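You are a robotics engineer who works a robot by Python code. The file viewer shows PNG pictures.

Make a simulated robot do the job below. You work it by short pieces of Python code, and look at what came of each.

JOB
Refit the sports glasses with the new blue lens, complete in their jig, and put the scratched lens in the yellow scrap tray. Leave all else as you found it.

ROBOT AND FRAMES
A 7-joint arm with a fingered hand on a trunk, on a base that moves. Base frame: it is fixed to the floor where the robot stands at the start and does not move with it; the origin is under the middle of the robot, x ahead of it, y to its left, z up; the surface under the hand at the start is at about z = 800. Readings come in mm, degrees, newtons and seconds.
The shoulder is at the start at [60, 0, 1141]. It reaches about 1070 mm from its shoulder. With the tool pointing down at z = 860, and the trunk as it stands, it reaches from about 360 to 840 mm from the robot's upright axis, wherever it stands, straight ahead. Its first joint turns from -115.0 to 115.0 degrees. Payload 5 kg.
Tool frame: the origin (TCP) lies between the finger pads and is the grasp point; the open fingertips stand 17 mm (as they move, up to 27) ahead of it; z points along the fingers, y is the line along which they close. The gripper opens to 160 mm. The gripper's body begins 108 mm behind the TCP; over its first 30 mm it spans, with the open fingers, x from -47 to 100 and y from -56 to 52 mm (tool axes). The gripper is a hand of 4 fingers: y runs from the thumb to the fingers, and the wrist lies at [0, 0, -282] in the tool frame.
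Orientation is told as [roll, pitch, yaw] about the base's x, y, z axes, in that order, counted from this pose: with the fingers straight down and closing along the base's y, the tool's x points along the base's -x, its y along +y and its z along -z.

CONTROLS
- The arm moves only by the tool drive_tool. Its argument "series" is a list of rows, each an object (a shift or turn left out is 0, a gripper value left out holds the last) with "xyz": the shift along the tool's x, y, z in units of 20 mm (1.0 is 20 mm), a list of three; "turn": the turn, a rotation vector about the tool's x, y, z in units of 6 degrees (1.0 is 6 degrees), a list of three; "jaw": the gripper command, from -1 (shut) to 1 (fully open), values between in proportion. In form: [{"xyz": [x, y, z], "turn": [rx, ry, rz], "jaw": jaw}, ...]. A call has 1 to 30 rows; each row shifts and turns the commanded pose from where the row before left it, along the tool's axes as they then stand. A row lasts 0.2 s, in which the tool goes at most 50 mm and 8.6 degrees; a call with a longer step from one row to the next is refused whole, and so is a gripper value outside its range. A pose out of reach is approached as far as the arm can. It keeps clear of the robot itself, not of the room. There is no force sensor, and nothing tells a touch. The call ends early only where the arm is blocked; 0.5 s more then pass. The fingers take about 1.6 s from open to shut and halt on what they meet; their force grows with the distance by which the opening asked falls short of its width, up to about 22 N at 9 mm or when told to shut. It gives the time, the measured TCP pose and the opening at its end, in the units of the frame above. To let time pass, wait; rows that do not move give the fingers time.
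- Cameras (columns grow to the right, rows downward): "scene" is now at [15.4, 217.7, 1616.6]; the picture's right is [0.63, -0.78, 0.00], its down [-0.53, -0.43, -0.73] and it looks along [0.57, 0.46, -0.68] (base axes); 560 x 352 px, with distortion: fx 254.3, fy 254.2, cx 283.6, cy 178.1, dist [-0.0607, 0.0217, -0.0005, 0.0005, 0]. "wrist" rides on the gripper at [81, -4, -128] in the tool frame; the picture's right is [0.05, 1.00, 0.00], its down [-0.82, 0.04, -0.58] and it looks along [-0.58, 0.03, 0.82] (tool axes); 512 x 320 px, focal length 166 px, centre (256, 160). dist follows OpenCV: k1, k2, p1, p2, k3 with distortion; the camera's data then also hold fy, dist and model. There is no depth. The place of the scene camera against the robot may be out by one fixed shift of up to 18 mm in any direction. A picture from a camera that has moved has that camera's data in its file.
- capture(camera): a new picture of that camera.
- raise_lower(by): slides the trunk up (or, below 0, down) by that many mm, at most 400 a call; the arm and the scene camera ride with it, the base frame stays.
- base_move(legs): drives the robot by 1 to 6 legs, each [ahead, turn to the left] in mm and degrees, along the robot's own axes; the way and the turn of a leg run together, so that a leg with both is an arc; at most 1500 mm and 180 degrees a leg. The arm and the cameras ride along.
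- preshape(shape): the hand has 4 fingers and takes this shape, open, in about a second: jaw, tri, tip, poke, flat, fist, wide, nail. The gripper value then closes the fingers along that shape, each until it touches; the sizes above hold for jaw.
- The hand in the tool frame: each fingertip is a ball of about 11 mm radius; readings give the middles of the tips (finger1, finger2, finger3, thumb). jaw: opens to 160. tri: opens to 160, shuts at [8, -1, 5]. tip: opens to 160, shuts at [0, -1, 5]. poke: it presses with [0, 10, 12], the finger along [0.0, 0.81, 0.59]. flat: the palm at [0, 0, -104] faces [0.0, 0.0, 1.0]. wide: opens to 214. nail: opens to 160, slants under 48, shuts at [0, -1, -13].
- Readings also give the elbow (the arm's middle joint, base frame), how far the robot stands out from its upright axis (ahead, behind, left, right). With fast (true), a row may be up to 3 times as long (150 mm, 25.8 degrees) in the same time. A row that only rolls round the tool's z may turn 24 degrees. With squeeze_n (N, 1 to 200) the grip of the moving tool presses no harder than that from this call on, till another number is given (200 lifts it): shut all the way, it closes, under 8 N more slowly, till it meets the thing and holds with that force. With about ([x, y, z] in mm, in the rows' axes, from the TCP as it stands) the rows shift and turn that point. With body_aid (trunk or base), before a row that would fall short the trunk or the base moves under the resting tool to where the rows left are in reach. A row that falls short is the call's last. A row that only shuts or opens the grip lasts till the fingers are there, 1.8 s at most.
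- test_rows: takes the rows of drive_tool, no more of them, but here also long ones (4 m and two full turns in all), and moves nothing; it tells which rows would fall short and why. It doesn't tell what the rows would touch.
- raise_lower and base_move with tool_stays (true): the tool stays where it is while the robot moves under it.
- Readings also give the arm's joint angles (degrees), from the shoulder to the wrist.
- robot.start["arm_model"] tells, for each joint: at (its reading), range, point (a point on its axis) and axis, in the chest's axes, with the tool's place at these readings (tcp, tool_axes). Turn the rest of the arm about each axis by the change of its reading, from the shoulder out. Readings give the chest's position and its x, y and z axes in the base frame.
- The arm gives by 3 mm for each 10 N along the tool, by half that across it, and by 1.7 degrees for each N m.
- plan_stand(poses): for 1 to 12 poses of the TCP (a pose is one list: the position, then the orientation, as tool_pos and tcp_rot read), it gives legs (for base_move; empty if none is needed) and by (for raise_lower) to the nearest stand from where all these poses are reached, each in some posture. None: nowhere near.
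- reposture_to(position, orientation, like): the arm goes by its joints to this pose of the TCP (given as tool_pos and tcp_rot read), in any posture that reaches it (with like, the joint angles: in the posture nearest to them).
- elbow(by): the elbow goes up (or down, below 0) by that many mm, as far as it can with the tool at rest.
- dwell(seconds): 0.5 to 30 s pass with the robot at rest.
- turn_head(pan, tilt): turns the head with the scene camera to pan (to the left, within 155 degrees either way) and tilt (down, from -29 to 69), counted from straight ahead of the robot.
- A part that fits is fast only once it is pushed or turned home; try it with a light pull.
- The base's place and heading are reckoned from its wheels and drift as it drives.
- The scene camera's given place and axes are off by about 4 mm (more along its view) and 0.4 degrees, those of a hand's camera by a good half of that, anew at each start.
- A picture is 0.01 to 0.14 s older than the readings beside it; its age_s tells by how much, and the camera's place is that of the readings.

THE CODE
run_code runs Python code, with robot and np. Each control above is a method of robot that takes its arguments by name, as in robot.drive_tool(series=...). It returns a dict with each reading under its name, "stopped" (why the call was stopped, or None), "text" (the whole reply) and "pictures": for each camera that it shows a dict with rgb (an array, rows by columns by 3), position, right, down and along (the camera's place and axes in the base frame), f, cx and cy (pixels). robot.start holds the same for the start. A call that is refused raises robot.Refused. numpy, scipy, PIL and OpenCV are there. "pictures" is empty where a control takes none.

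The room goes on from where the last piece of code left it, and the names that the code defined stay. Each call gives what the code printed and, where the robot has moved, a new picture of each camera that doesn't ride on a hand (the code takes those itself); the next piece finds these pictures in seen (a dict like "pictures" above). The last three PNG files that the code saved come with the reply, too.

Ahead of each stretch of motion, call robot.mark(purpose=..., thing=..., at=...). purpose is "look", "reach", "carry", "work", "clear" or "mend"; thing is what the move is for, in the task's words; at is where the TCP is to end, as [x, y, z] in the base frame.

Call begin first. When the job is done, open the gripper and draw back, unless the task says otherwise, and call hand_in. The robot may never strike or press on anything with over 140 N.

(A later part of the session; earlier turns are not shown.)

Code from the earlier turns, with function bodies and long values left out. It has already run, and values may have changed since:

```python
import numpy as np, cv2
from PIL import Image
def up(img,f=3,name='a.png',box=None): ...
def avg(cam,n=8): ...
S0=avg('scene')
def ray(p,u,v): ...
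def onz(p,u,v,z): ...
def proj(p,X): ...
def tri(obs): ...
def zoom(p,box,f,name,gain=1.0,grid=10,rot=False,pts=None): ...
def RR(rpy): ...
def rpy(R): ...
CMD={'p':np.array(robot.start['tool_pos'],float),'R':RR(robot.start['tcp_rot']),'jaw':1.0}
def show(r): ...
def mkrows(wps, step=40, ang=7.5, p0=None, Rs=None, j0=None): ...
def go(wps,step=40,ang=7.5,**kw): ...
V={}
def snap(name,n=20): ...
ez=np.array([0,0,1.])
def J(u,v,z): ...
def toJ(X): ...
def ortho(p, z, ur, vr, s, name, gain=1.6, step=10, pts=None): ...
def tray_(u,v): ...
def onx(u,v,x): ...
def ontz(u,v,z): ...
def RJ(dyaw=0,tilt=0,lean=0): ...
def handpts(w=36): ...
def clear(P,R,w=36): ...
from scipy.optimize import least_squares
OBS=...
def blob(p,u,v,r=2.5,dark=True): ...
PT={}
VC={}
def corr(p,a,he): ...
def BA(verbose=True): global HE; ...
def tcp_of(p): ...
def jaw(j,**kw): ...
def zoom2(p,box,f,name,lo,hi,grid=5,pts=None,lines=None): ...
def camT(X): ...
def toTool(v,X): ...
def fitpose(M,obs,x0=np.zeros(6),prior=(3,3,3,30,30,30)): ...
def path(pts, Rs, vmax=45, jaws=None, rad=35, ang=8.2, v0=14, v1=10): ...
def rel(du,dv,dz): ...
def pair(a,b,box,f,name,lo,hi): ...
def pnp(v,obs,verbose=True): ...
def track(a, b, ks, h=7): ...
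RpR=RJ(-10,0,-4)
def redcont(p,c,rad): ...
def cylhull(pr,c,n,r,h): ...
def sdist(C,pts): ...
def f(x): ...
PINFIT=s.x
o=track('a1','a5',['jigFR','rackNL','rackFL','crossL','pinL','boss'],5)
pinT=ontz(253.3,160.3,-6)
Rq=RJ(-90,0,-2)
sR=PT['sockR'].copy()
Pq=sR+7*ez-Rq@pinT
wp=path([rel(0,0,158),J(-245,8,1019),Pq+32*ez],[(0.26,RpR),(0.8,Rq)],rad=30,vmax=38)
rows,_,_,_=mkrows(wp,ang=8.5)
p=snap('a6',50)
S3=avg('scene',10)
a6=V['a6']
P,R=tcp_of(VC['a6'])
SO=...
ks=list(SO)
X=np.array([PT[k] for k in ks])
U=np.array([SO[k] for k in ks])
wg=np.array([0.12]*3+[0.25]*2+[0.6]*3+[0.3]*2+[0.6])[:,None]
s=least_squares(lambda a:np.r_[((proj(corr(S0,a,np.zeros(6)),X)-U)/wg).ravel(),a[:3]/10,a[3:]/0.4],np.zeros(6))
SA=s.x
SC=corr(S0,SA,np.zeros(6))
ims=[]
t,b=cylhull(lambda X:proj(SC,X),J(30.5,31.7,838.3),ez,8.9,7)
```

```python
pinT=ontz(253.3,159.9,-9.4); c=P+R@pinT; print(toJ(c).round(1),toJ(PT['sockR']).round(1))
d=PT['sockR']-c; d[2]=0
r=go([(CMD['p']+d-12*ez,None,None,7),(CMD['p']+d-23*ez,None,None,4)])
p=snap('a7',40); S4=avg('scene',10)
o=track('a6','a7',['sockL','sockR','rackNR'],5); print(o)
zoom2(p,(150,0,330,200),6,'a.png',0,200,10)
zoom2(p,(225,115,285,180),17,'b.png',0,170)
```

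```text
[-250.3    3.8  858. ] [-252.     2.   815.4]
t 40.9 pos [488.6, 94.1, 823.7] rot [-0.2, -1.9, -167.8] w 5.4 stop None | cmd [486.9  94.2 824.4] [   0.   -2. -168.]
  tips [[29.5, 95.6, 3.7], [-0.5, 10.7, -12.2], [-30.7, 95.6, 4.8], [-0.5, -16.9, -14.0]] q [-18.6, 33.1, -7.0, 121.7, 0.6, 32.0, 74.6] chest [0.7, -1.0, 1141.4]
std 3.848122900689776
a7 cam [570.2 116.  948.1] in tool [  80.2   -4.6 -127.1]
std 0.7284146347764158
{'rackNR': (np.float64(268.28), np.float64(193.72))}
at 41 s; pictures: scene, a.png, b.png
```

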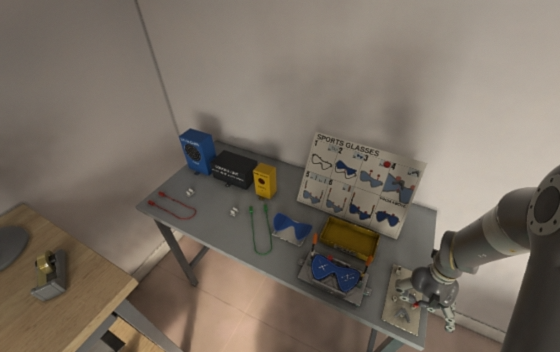

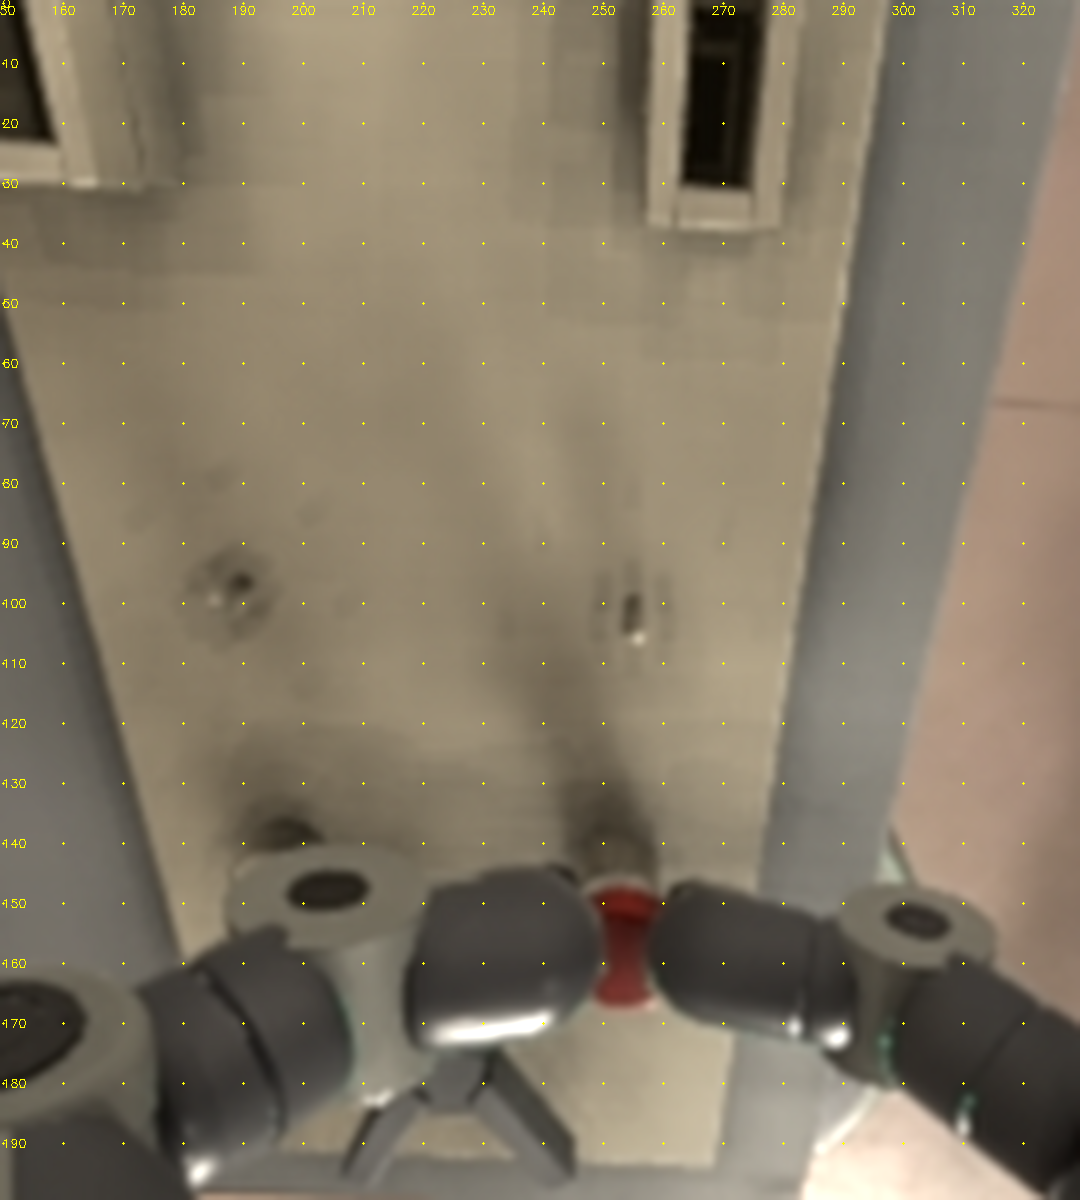

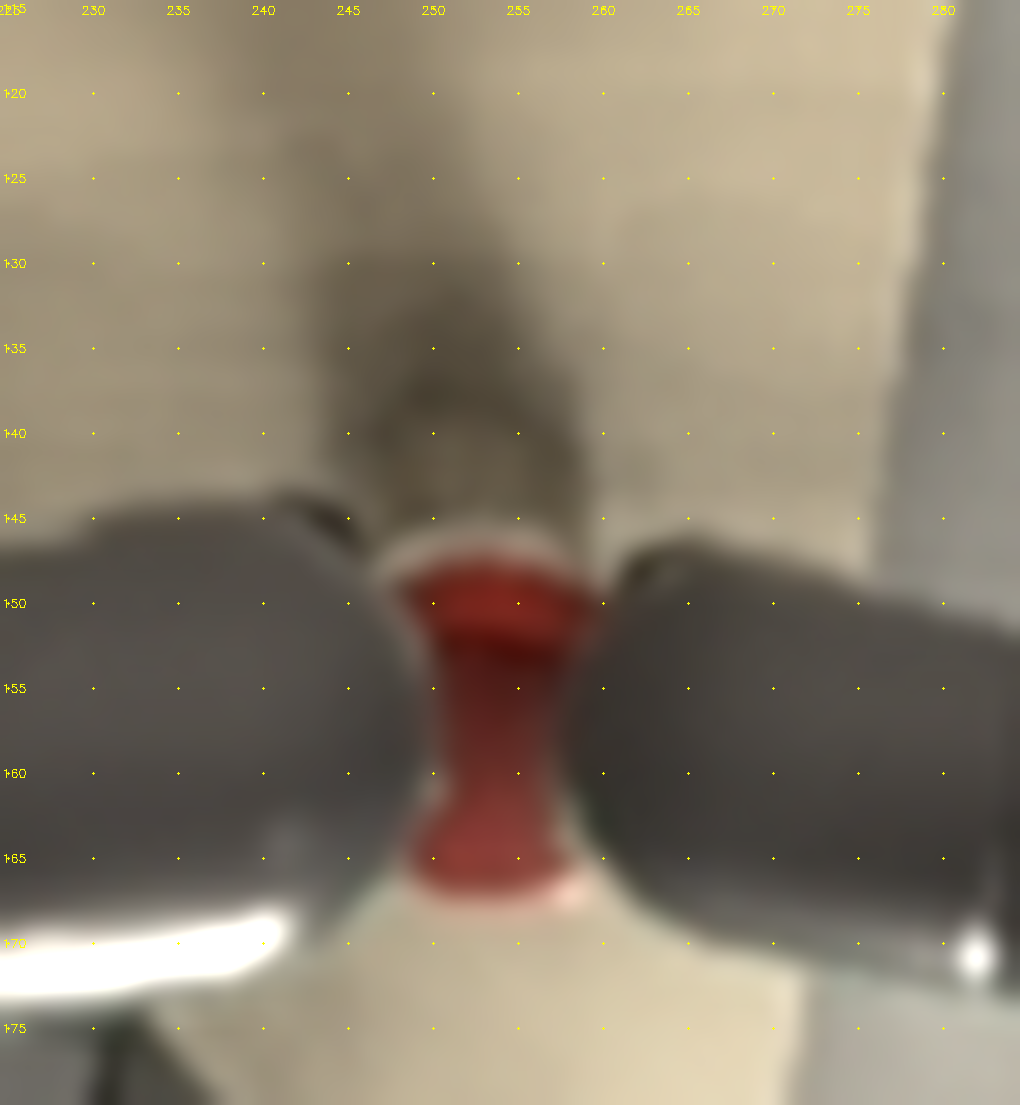

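```python
PT['rRa']=onz(VC['a6'],265.7,29,826.5); PT['rRb']=onz(VC['a6'],275.3,29.8,826.5); PT['rLb']=onz(VC['a6'],178,23,826.5); PT['pegR']=onz(VC['a6'],258,92,809)
PT['sRedge']=onz(VC['a6'],255.6,131.9,PT['sockR'][2])
o=track('a6','a7',['rRa','rRb','rLb','rackNR'],3); print(o)
o['sRedge']=(252.9,145.2)
P,R=pnp('a7',o)
c=P+R@pinT; print('pin',toJ(c).round(1),'sock',toJ(PT['sockR']).round(1), proj(VC['a7'],[PT['sockR'],PT['sRedge'],np.r_[c[:2],PT['sockR'][2]]]).round(1))
ims=[]
for zt_ in(-11,-9.4,-8):
    c=P+R@ontz(253.3,159.9,zt_); t,b=cylhull(lambda X:proj(SC,X),c,ez,8.9,7); print(zt_,toJ(c).round(1))
    ims.append(zoom2(S4,(407,297,422,312),28,None,0,200,lines=[t,b]))
Image.fromarray(np.hstack(ims)).save('b.png')
```

```text
{'rRa': (np.float64(262.89), np.float64(30.52)), 'rRb': (np.float64(274.34), np.float64(31.26)), 'rLb': (np.float64(158.84), np.float64(23.34)), 'rackNR': (np.float64(268.29), np.float64(193.76))}
a7 tcp [-254.2    8.1  824.5] act-cmd [1.7 1.4 0. ] rms 0.19
pin [-252.8    5.   834. ] sock [-252.     2.   815.4] [[252.8 150.9]
 [252.8 144.8]
 [253.7 148.4]]
-11 [-252.7    6.2  835.5]
-9.4 [-252.8    5.   834. ]
-8 [-252.8    4.   832.6]
at 41 s; pictures: b.png
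```

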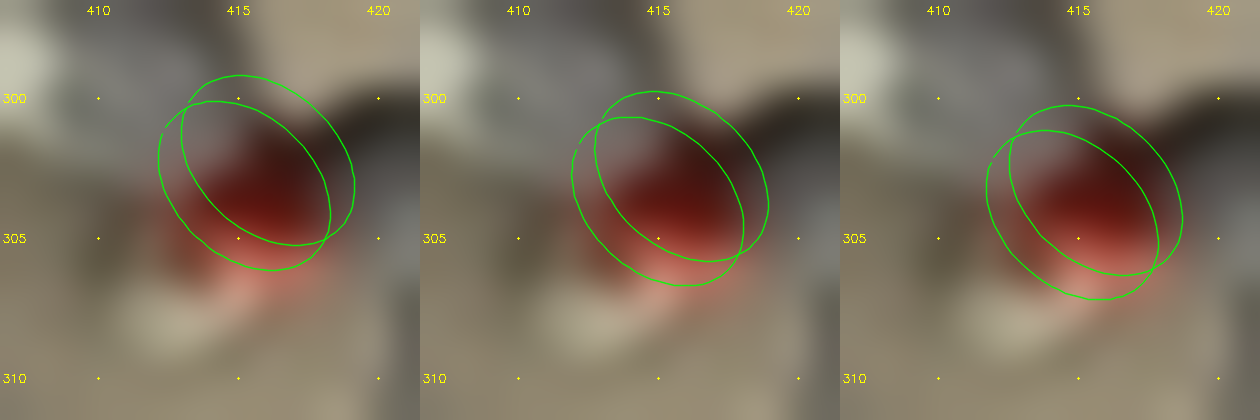

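```python
pinT=ontz(253.3,159.9,-8.6)
r=go([(rel(0.8,-2.4,0),None,None)])
p=snap('a8',30); S4=avg('scene',10)
def loc(a,b,ks,h=3):
    o=track(a,b,ks,h); print(list(o)); return pnp(b,o)
P,R=loc('a7','a8',['rRa','rRb','rLb','rackNR','pegR'])
c=P+R@pinT; print('pin',toJ(c).round(1),'sock',toJ(PT['sockR']).round(1))
pair('a7','a8',(228,125,280,175),15,'a.png',0,170)
```

```text
t 41.3 pos [486.4, 94.4, 824.2] rot [-0.2, -1.9, -167.8] w 5.4 stop None | cmd [484.4  94.4 824.4] [   0.   -2. -168.]
  tips [[29.5, 95.6, 3.7], [-0.5, 10.7, -12.2], [-30.7, 95.6, 4.8], [-0.5, -16.9, -14.0]] q [-18.6, 33.0, -7.0, 122.1, 0.7, 31.7, 74.6] chest [0.7, -1.0, 1141.4]
std 4.485995251270277
a8 cam [567.8 116.5 950.4] in tool [  80.    -4.8 -128.9]
std 0.727975984413309
['rRa', 'rRb', 'rLb', 'pegR']
a8 tcp [-254.4    6.8  823.7] act-cmd [ 0.8  2.4 -0.7] rms 0.13
pin [-252.9    3.1  832.5] sock [-252.     2.   815.4]
at 41 s; pictures: scene, a.png
```

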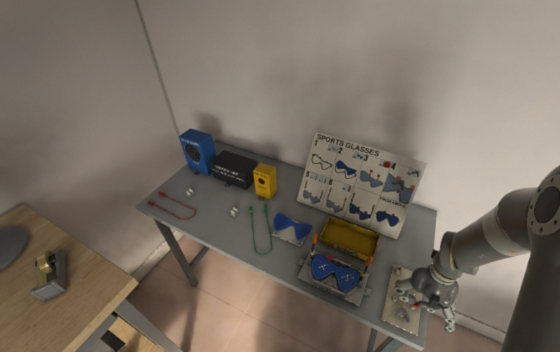

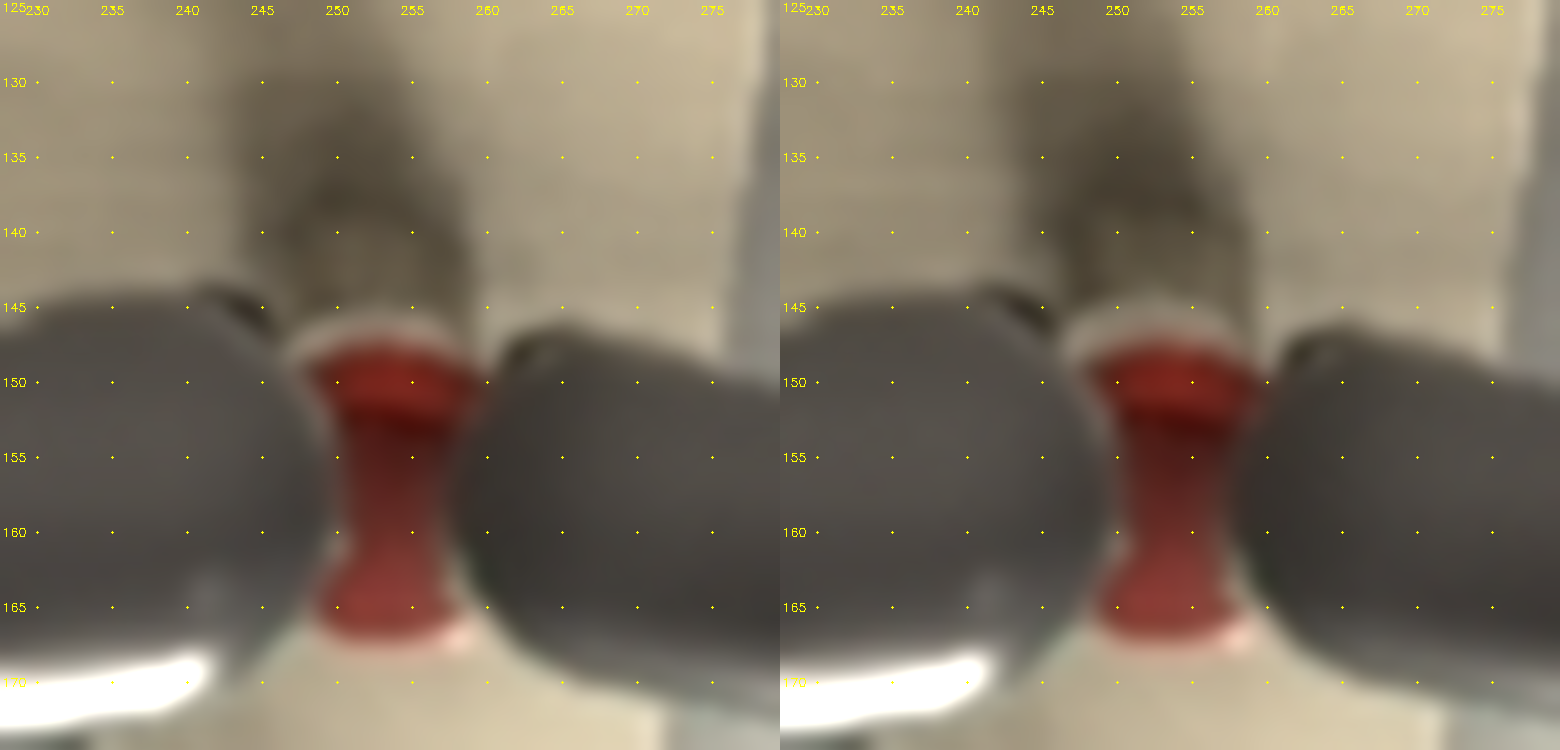

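```python
r=go([(rel(0.7,-0.8,-1.5),None,None),(rel(0.7,-0.8,-6),None,None,2.3)])
p=snap('a9',30)
P,R=loc('a7','a9',['rRa','rRb','rLb','rackNR','pegR'])
c=P+R@pinT; print('pin',toJ(c).round(1),'sock',toJ(PT['sockR']).round(1))
pair('a8','a9',(228,125,280,175),15,'a.png',0,170)
```

```text
t 42.2 pos [484.5, 94.1, 819.4] rot [-0.2, -1.9, -167.7] w 5.2 stop None | cmd [483.4  95.  818.4] [   0.   -2. -168.]
  tips [[29.5, 95.6, 3.7], [-0.5, 10.7, -12.2], [-30.7, 95.6, 4.8], [-0.5, -16.9, -14.0]] q [-18.6, 33.6, -6.9, 122.2, 1.1, 30.8, 74.7] chest [0.7, -0.9, 1141.5]
std 2.765538593625514
a9 cam [567.  116.2 943.8] in tool [  81.1   -4.5 -127.1]
['rRa', 'rRb', 'rLb', 'rackNR', 'pegR']
a9 tcp [-253.6    4.6  819.8] act-cmd [0.9 1.1 1.4] rms 0.12
pin [-252.1    0.9  828.5] sock [-252.     2.   815.4]
at 42 s; pictures: scene, a.png
```

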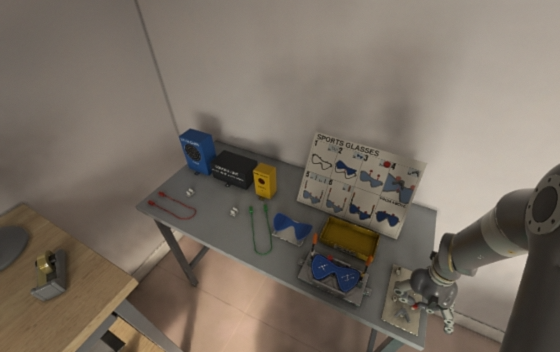

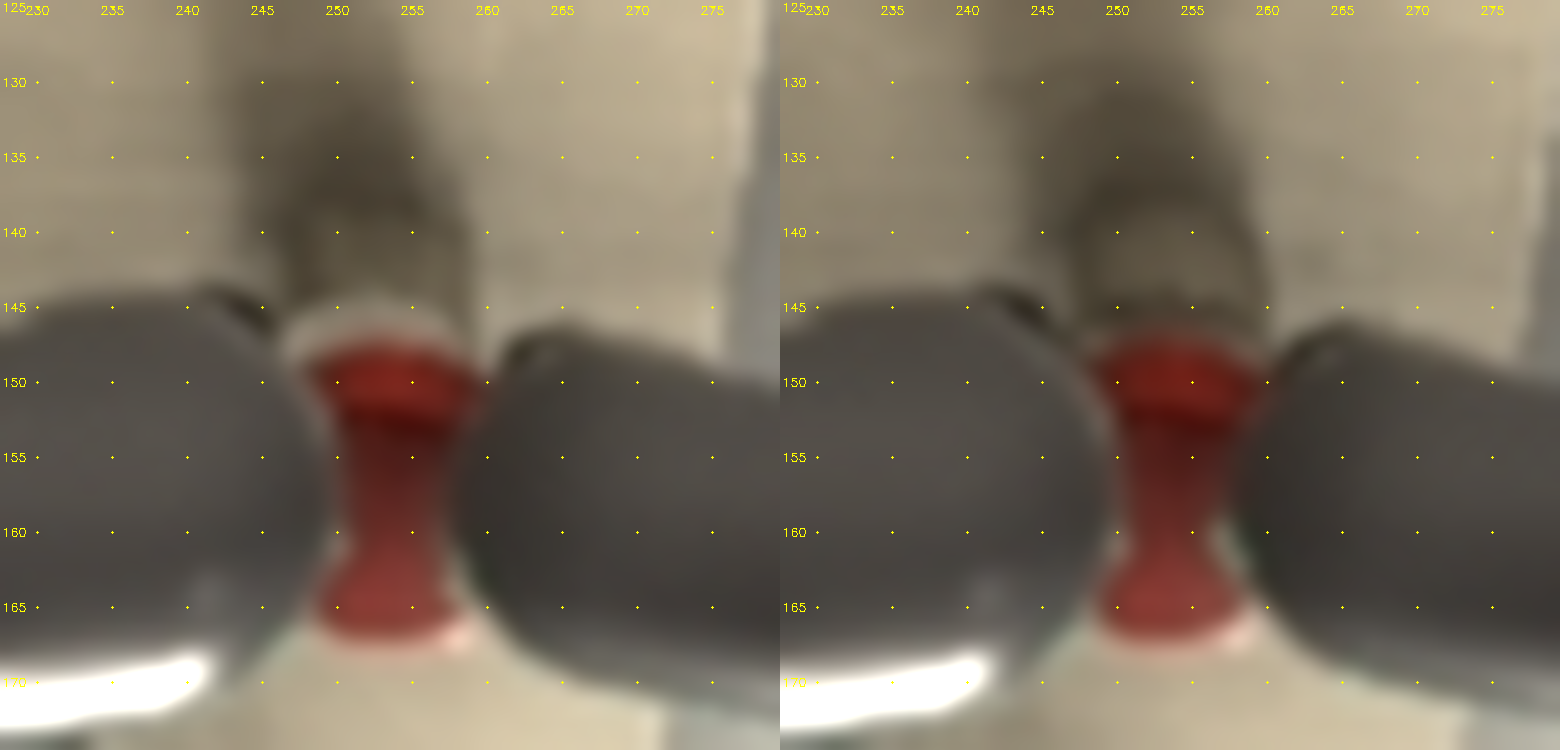

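```python
r=go([(rel(0,0.9,-1),None,None),(rel(0,0.9,-3),None,None,2)])
p=snap('a10',30)
P,R=loc('a7','a10',['rRa','rRb','rLb','rackNR','pegR'])
c=P+R@pinT; print('pin',toJ(c).round(1),'sock',toJ(PT['sockR']).round(1))
pair('a9','a10',(228,125,280,175),15,'a.png',0,170)
```

```text
t 42.8 pos [484.7, 95.5, 817.4] rot [-0.2, -1.9, -167.8] w 5.8 stop None | cmd [484.3  95.1 815.4] [   0.   -2. -168.]
  tips [[29.5, 95.6, 3.7], [-0.2, 11.7, -12.4], [-30.7, 95.6, 4.8], [-0.5, -16.9, -14.0]] q [-18.5, 33.7, -6.8, 122.1, 1.1, 30.8, 74.7] chest [0.5, -1.0, 1141.5]
std 4.0609484710628525
a10 cam [567.5 117.3 943. ] in tool [  81.3   -4.3 -128.4]
['rRa', 'rRb', 'rLb', 'rackNR', 'pegR']
a10 tcp [-253.6    5.   818.5] act-cmd [0.8 0.6 3.1] rms 0.11
pin [-252.2    1.3  827.2] sock [-252.     2.   815.4]
at 43 s; pictures: scene, a.png
```

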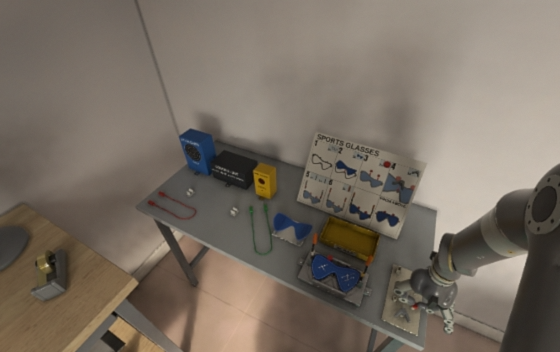

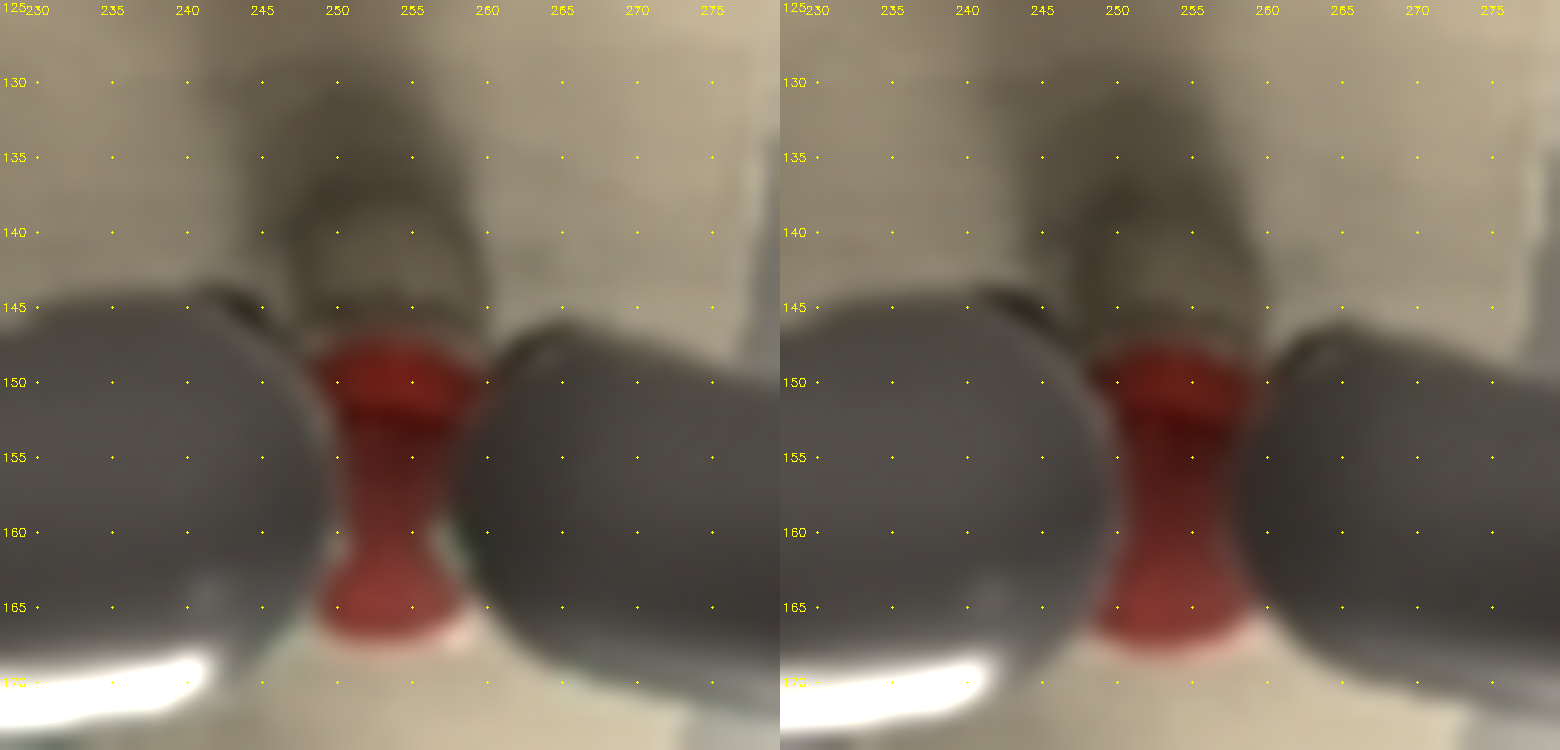

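```python
S5=avg('scene',20)
ims=[]
for zt_ in(-9,-6.3,-3.5):
    c=P+R@ontz(253.1,160.3,zt_); t,b=cylhull(lambda X:proj(SC,X),c,ez,8.9,6.5); print(zt_,toJ(c).round(1))
    ims.append(zoom2(S5,(406,297,422,313),28,None,0,200,lines=[t,b]))
Image.fromarray(np.hstack(ims)).save('b.png')
def redmap(S,box):
    im=S['rgb'][box[1]:box[3],box[0]:box[2]].astype(float); return (im[...,0]-im[...,1]*1.12)
np.set_printoptions(linewidth=200,suppress=True)
print(np.arange(409,422)); print(np.c_[np.arange(299,311),redmap(S5,(409,299,422,311)).round().astype(int)])
print(np.arange(412,425)); print(np.c_[np.arange(295,307),redmap(S3,(412,295,425,307)).round().astype(int)])
print(np.arange(324,337)); print(np.c_[np.arange(252,263),redmap(S5,(324,252,337,263)).round().astype(int)])
```

```text
std 0.7590673807190799
-9 [-252.     1.2  827.7]
-6.3 [-2.521e+02 -8.000e-01  8.250e+02]
-3.5 [-252.1   -2.9  822.3]
[409 410 411 412 413 414 415 416 417 418 419 420 421]
[[299  -9  -7  -8  -6  -3  -4  -5  -5  -4  -4  -5  -4  -6]
 [300 -10  -9 -10  -9  -6  -5  -5  -5  -5  -5  -6  -6  -7]
 [301 -12 -12 -10  -9  -8  -4  -3  -3  -4  -4  -3  -4  -5]
 [302 -12 -13 -10  -9  -6  -2   4   2   1   0   0  -2  -2]
 [303 -12 -11  -9  -5  -2   6  14  14   7   2  -2  -3  -2]
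 [304  -9  -9  -5   2  11  21  28  24  12   2  -4  -5  -5]
 [305  -6  -2   6  18  31  42  45  37  20   4  -5  -8  -7]
 [306  -3   1  10  25  43  55  59  51  29   8  -5 -10 -11]
 [307  -2   0   4  17  36  53  61  54  33   9  -5 -10 -12]
 [308  -3  -4  -2   3  16  34  44  40  24   5  -4 -10 -11]
 [309  -3  -5  -6  -5   1  12  20  18   9   0  -5  -8  -9]
 [310  -5  -4  -5  -4  -3   1   3   2   0  -4  -6  -7  -7]]
[412 413 414 415 416 417 418 419 420 421 422 423 424]
[[295  -9  -9  -7  -7  -3  -3  -8  -6  -6  -8  -7  -8 -10]
 [296 -10 -10  -8  -8  -6  -3  -5  -6  -6  -5  -4  -6  -7]
 [297 -11 -10  -8  -7  -4   0   1  -1  -1  -2  -2  -2  -4]
 [298 -11 -10  -7  -4   0   8  13  10   6   2  -1  -4  -3]
 [299  -9  -8  -2   4  13  23  27  20  10   1  -4  -5  -5]
 [300  -5  -3   7  22  35  43  42  32  15   1  -5  -7  -8]
 [301  -2   3  17  38  55  60  57  45  24   4  -6  -9 -10]
 [302  -1   4  18  39  58  68  65  52  27   5  -7 -11 -11]
 [303   0   1  10  25  43  55  55  42  19   2  -8 -11 -13]
 [304  -3  -3   2   9  19  26  28  19   6  -4 -10 -12 -12]
 [305  -4  -2  -1   0   3   5   6   3  -4  -7  -9 -11 -11]
 [306  -5  -1  -1  -4  -2  -3  -2  -4  -7  -7  -9 -10 -11]]
[324 325 326 327 328 329 330 331 332 333 334 335 336]
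[[252  -2  -2  -2  -2  -2  -2  -3  -2  -2  -3  -2  -3  -2]
 [253  -1  -3  -2   0   1   2   1   0  -2  -3  -3  -3  -3]
 [254  -2  -1   0   3   7  11  11   8   2  -2  -2  -3  -3]
 [255  -3  -1   2  11  21  29  29  22  11   3  -2  -3  -3]
 [256  -6  -3   5  19  35  46  45  36  21   7   1  -2  -3]
 [257 -11  -4   7  24  42  55  55  45  28  10   1  -3  -1]
 [258 -17 -10   3  21  41  54  55  46  28   9  -1  -3  -2]
 [259 -18 -15  -5  10  29  42  45  38  23   8  -1  -4  -4]
 [260 -20 -18 -13  -2  10  22  27  23  14   5   0  -3  -4]
 [261 -20 -19 -17 -12  -6   0   4   5   4   2  -2  -2  -2]
 [262 -20 -19 -18 -17 -14 -11 -11  -8  -6  -4  -2  -3  -2]]
at 43 s; pictures: b.png
```

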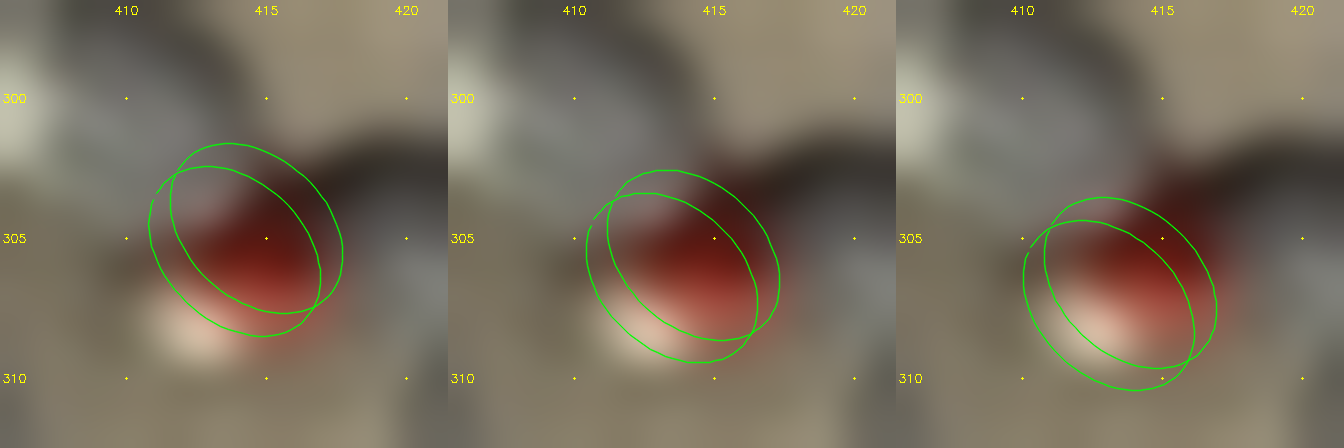

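```python
robot.mark(purpose='mend',thing='right red pin',at=rel(0,1.6,0).round().tolist())
r=go([(rel(0,0,4),None,None),(rel(0,1.0,7),None,None),(rel(0,1.8,7),None,None),(rel(0,1.8,1),None,None,2)])
p=snap('a11',30)
P,R=loc('a7','a11',['rRa','rRb','rLb','rackNR','pegR'])
c=P+R@pinT; print('pin',toJ(c).round(1),'sock',toJ(PT['sockR']).round(1))
pair('a10','a11',(228,125,280,175),15,'a.png',0,170)
```

```text
t 44.4 pos [487.8, 95.3, 818.8] rot [-0.1, -2.1, -167.8] w 5.4 stop None | cmd [486.1  95.5 816.4] [   0.   -2. -168.]
  tips [[29.5, 95.6, 3.7], [-0.2, 11.7, -12.4], [-30.7, 95.6, 4.8], [-0.5, -16.9, -14.0]] q [-18.6, 34.0, -6.9, 121.7, 1.1, 30.9, 74.6] chest [0.8, -0.9, 1141.4]
std 3.611562233052891
a11 cam [569.9 117.5 941.7] in tool [  80.4   -4.6 -125.9]
['rRa', 'rRb', 'rLb', 'rackNR', 'pegR']
a11 tcp [-253.2    7.4  818. ] act-cmd [1.2 1.2 1.6] rms 0.25
pin [-251.7    3.8  826.7] sock [-252.     2.   815.4]
at 44 s; pictures: scene, a.png
```

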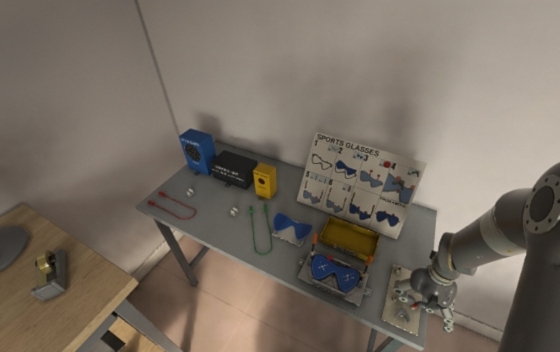

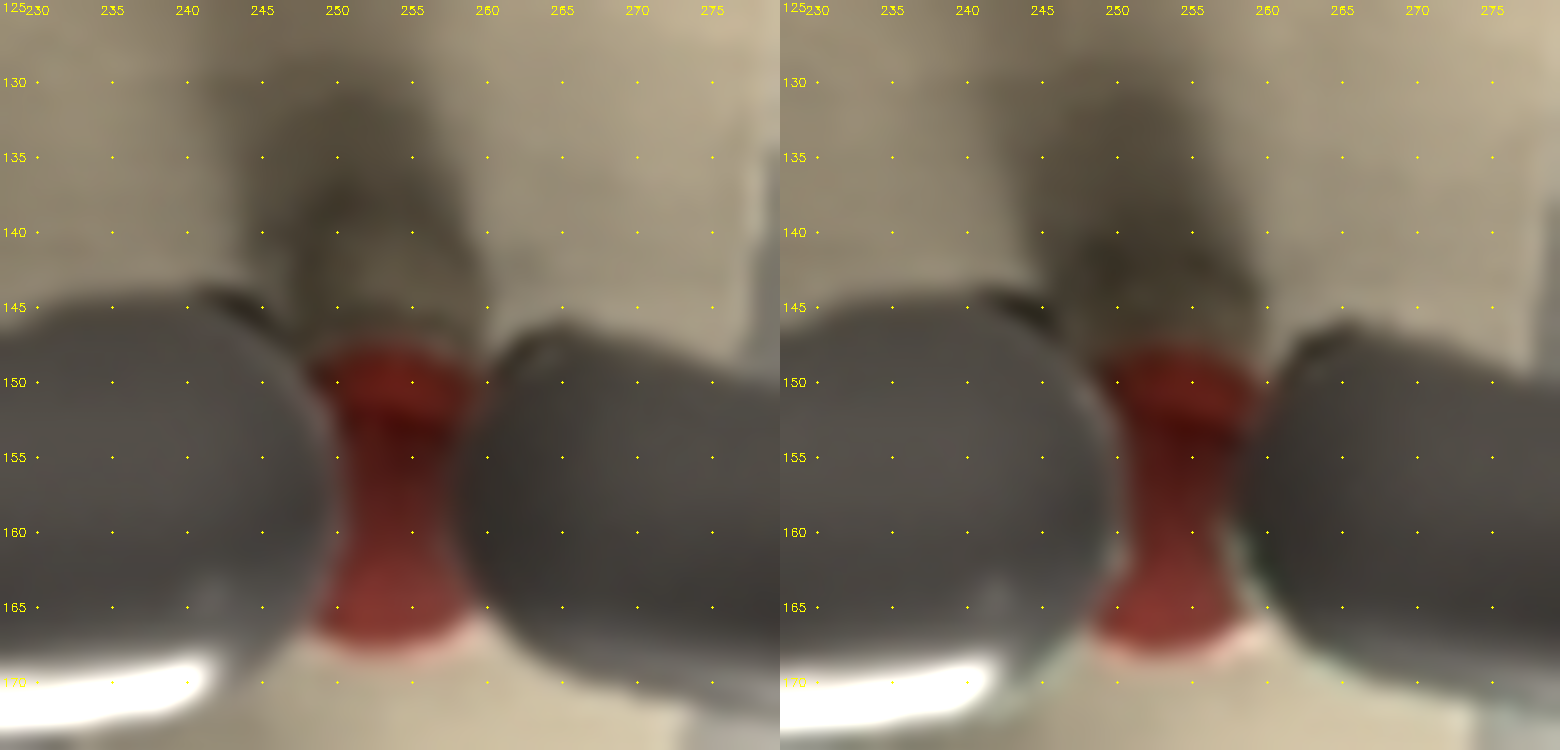

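```python
r=go([(rel(0,-0.4,-3),None,None,1.5)])
p=snap('a12',30)
P,R=loc('a7','a12',['rRa','rRb','rLb','rackNR','pegR'])
c=P+R@pinT; print('pin',toJ(c).round(1),'sock',toJ(PT['sockR']).round(1))
pair('a11','a12',(228,125,280,175),15,'a.png',0,170)
```

```text
t 45.2 pos [487.0, 94.6, 814.4] rot [-0.2, -2.0, -167.9] w 5.4 stop None | cmd [485.7  95.4 813.4] [   0.   -2. -168.]
  tips [[29.5, 95.6, 3.7], [-0.2, 11.7, -12.4], [-30.7, 95.6, 4.8], [-0.5, -16.9, -14.0]] q [-18.5, 34.3, -6.8, 121.7, 1.3, 30.6, 74.6] chest [0.8, -0.9, 1141.4]
std 4.23095538074078
a12 cam [570.6 117.2 939.4] in tool [  82.1   -5.  -127.9]
['rRa', 'rRb', 'rLb', 'rackNR', 'pegR']
a12 tcp [-253.5    7.2  815.1] act-cmd [0.9 1.4 1.7] rms 0.22
pin [-252.1    3.5  823.8] sock [-252.     2.   815.4]
at 45 s; pictures: scene, a.png
```

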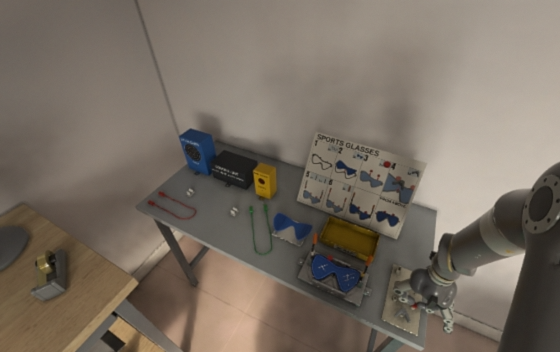

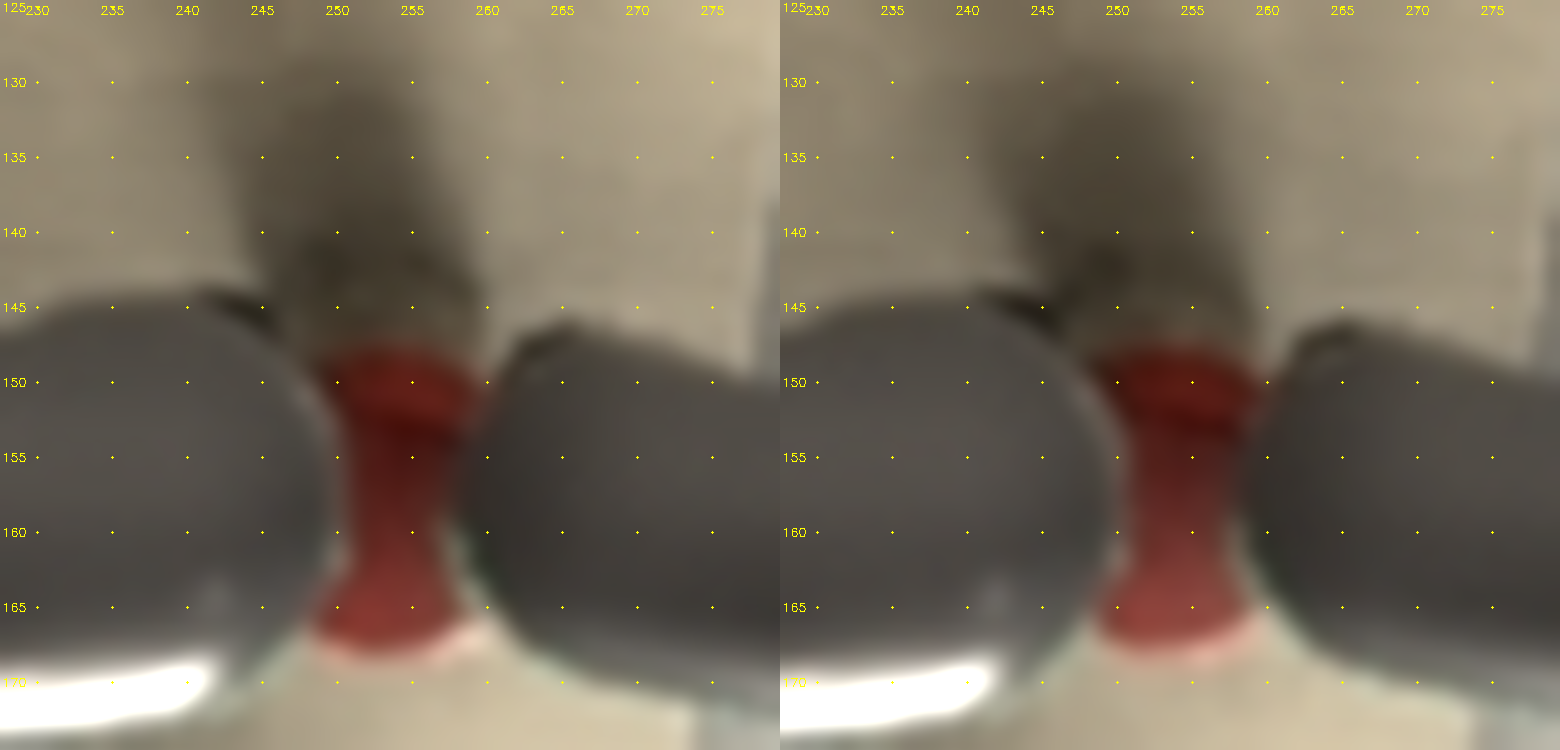

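```python
robot.mark(purpose='carry',thing='right red pin',at=rel(0,0,-2).round().tolist())
r=go([(rel(0,-0.2,-2.2),None,None,1.5)])
p=snap('a13',10); P,R=loc('a7','a13',['rRa','rRb','rLb','rackNR','pegR'])
robot.mark(purpose='clear',thing='right red pin',at=rel(0,0,45).round().tolist())
r=jaw(-0.58)
p=snap('a14',30); P,R=loc('a7','a14',['rRa','rRb','rLb','rackNR','pegR'])
pair('a13','a14',(228,125,280,175),15,'a.png',0,170)
t,b=cylhull(lambda X:proj(VC['a14'],X),PT['sockR']+6.5*ez,ez,8.9,6.5)
zoom2(p,(228,125,280,175),15,'b.png',0,170,lines=[t,b])
```

```text
t 46.1 pos [487.5, 95.3, 812.8] rot [-0.2, -2.0, -167.9] w 6.5 stop None | cmd [485.5  95.4 811.2] [   0.   -2. -168.]
  tips [[30.3, 98.3, 3.1], [-0.2, 11.7, -12.4], [-30.1, 98.0, 2.3], [0.4, -17.0, -15.2]] q [-18.4, 34.5, -6.7, 121.6, 1.4, 30.3, 74.6] chest [0.5, -1.0, 1141.5]
std 3.7414692548510544
a13 cam [569.5 117.4 939.4] in tool [  80.3   -4.9 -129.5]
['rRa', 'rRb', 'rLb', 'rackNR', 'pegR']
a13 tcp [-253.4    7.4  813.6] act-cmd [1.  1.8 2.4] rms 0.16
t 47.7 pos [486.6, 96.2, 813.2] rot [-0.2, -2.0, -167.9] w 33.1 stop None | cmd [485.5  95.4 811.2] [   0.   -2. -168.]
  tips [[30.0, 125.1, -15.5], [0.1, 26.8, -10.9], [-29.9, 120.4, -11.4], [0.1, -29.2, -14.1]] q [-18.4, 34.7, -6.7, 121.6, 1.5, 30.2, 74.7] chest [0.8, -1.0, 1141.4]
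std 3.005151611162851
a14 cam [569.1 117.3 936.7] in tool [  80.7   -3.8 -126.4]
['rRa', 'rRb', 'rLb', 'rackNR', 'pegR']
a14 tcp [-253.4    7.4  812. ] act-cmd [1.  1.8 0.8] rms 0.15
at 48 s; pictures: scene, a.png, b.png
```

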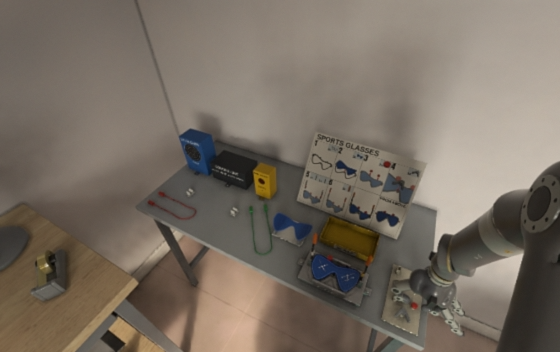

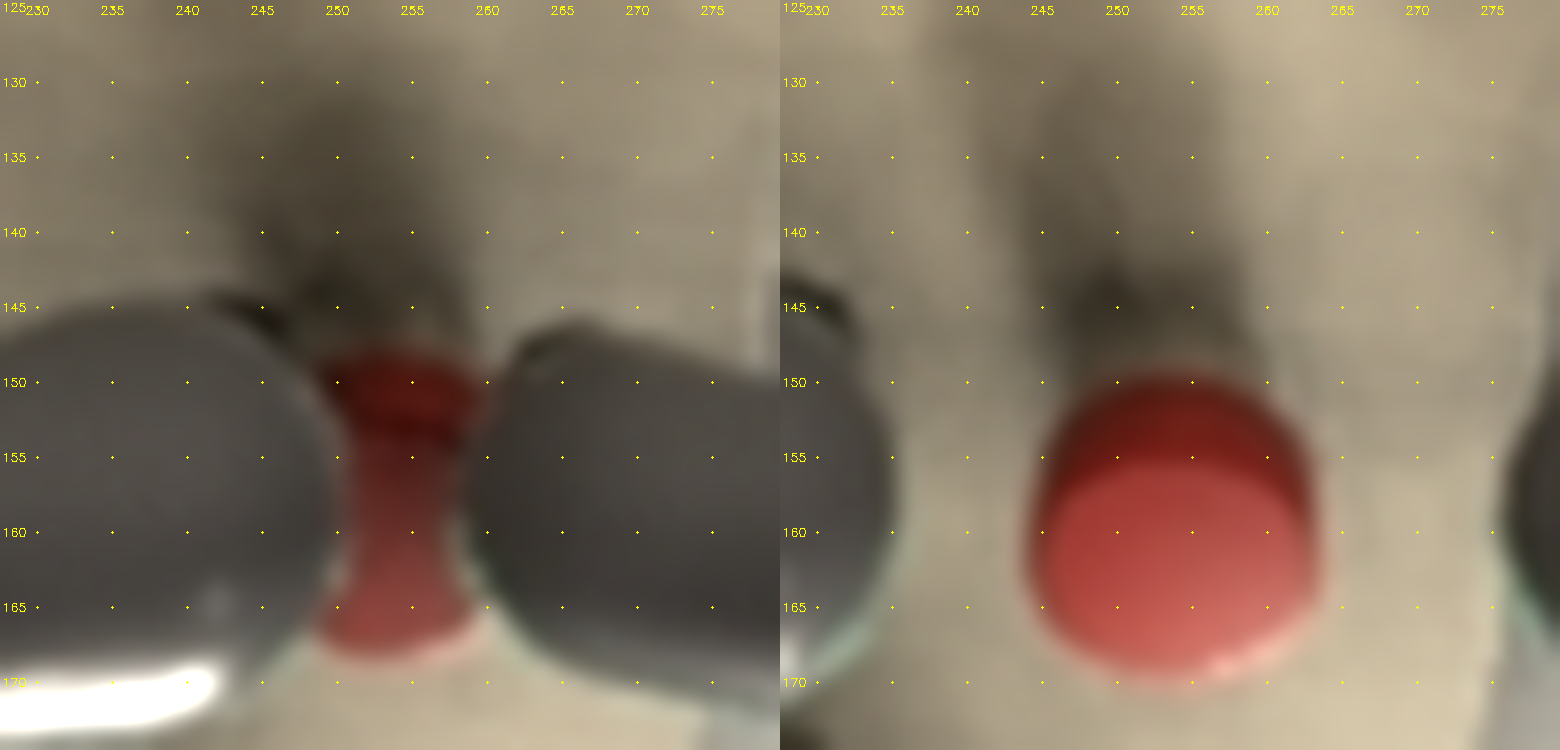

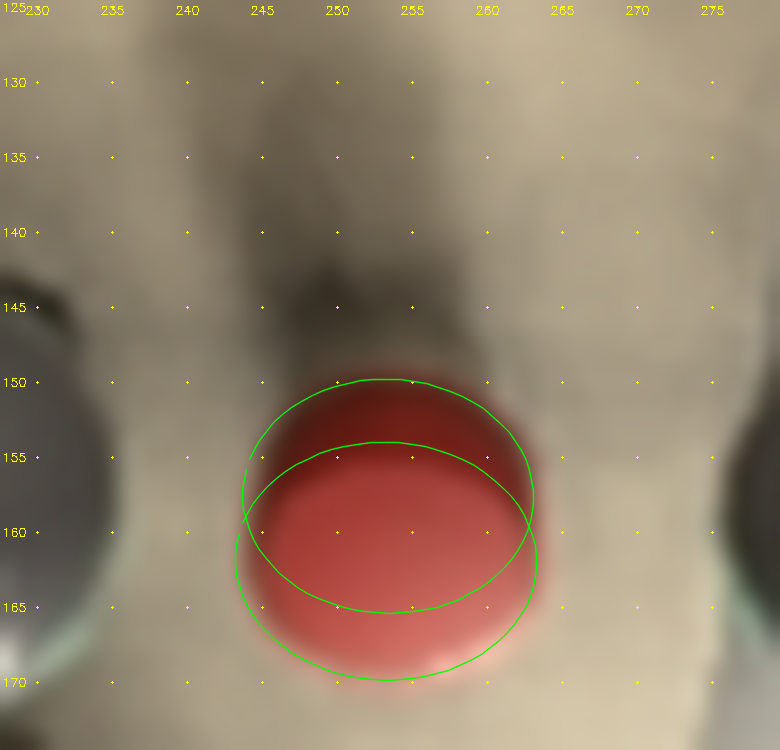

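```python
pinL=0.5*(PT['pinL']+PINFIT[:3]); pinL[2]=838.4; print(toJ(pinL))
RpL=RJ(0,0,6); G=np.array([0.7,0.2,-9.5]); Pg=pinL-RpL@G; print(toJ(Pg),clear(Pg,RpL,33))
wp=path([rel(0,0,30),J(-215,10,1015),J(28,32,1015),Pg+22*ez],[(0.08,CMD['R']),(0.62,RpL)],rad=35)
for w_ in wp: 
    c=clear(w_[0],w_[1],33); print(toJ(w_[0]).round(),min(v[0] for v in c.values()),end='; ')
assert min(min(v[0] for v in clear(w_[0],w_[1],33).values()) for w_ in wp)>8
robot.mark(purpose='reach',thing='left red pin',at=Pg.round().tolist())
r=go(wp,ang=8.5)
p=snap('b1',30)
zoom(p,(0,0,512,320),3,'a.png',1.3,grid=20)
zoom2(p,(170,100,320,230),10,'b.png',0,150)
```

```text
[ 30.71178216  31.76214742 838.4       ]
[ 31.00863724  31.56214742 828.87887207] {'thumb': (31.5, 829.3), 'f2': (60.7, 829.8), 'f1': (60.0, 832.9), 'f3': (82.4, 826.7), 'cam': (10.7, 953.3), 'rod': (16.8, 970.6), 'body': (7.4, 931.4)}
[-254.    6.  825.] 82.4; [-252.    6.  849.] 80.0; [-244.    7.  886.] 72.8; [-238.    7.  912.] 69.5; [-232.    8.  938.] 69.6; [-226.    9.  965.] 77.3; [-219.    9.  991.] 83.4; [-202.   11. 1011.] 80.6; [-175.   14. 1015.] 67.5; [-148.   16. 1015.] 51.3; [-121.   18. 1015.] 36.1; [ -94.   21. 1015.] 27.8; [ -67.   23. 1015.] 29.6; [ -23.   27. 1015.] 54.2; [  20.   31. 1006.] 52.9; [ 29.  32. 963.] 33.6; [ 30.  32. 918.] 32.7; [ 30.  32. 881.] 11.9; [ 31.  32. 859.] 7.6; [ 31.  32. 851.] 7.4; Traceback (most recent call last):
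  File "code48", line 7, in <module>
    assert min(min(v[0] for v in clear(w_[0],w_[1],33).values()) for w_ in wp)>8
           ^^^^^^^^^^^^^^^^^^^^^^^^^^^^^^^^^^^^^^^^^^^^^^^^^^^^^^^^^^^^^^^^^^^^^
AssertionError
at 48 s; pictures: none, as the robot has not moved
```

```python
RpL=RJ(0,0,7); Pg=pinL-RpL@G
wp=path([rel(0,0,30),J(-215,10,1015),J(26,33,1015),Pg+22*ez],[(0.08,CMD['R']),(0.62,RpL)],rad=35)
assert min(min(v[0] for v in clear(w_[0],w_[1],33).values()) for w_ in wp)>8
robot.mark(purpose='reach',thing='left red pin',at=Pg.round().tolist())
r=go(wp,ang=8.5)
p=snap('b1',30)
zoom(p,(0,0,512,320),3,'a.png',1.3,grid=20)
zoom2(p,(170,100,320,230),10,'b.png',0,150)
```

```text
t 52.2 pos [452.2, 381.2, 849.1] rot [0.1, 7.1, -77.7] w 33.5 stop None | cmd [451.5 380.2 850.9] [ -0.   7. -78.]
  tips [[28.9, 122.6, -12.6], [0.1, 26.8, -10.9], [-30.0, 123.2, -13.0], [0.1, -29.2, -14.1]] q [-31.1, 38.0, 12.3, 106.8, -12.2, 37.6, 20.8] chest [0.8, -0.8, 1141.4]
std 3.3869967786607975
b1 cam [434.4 443.4 986.4] in tool [  81.    -3.9 -128.3]
at 52 s; pictures: scene, a.png, b.png
```

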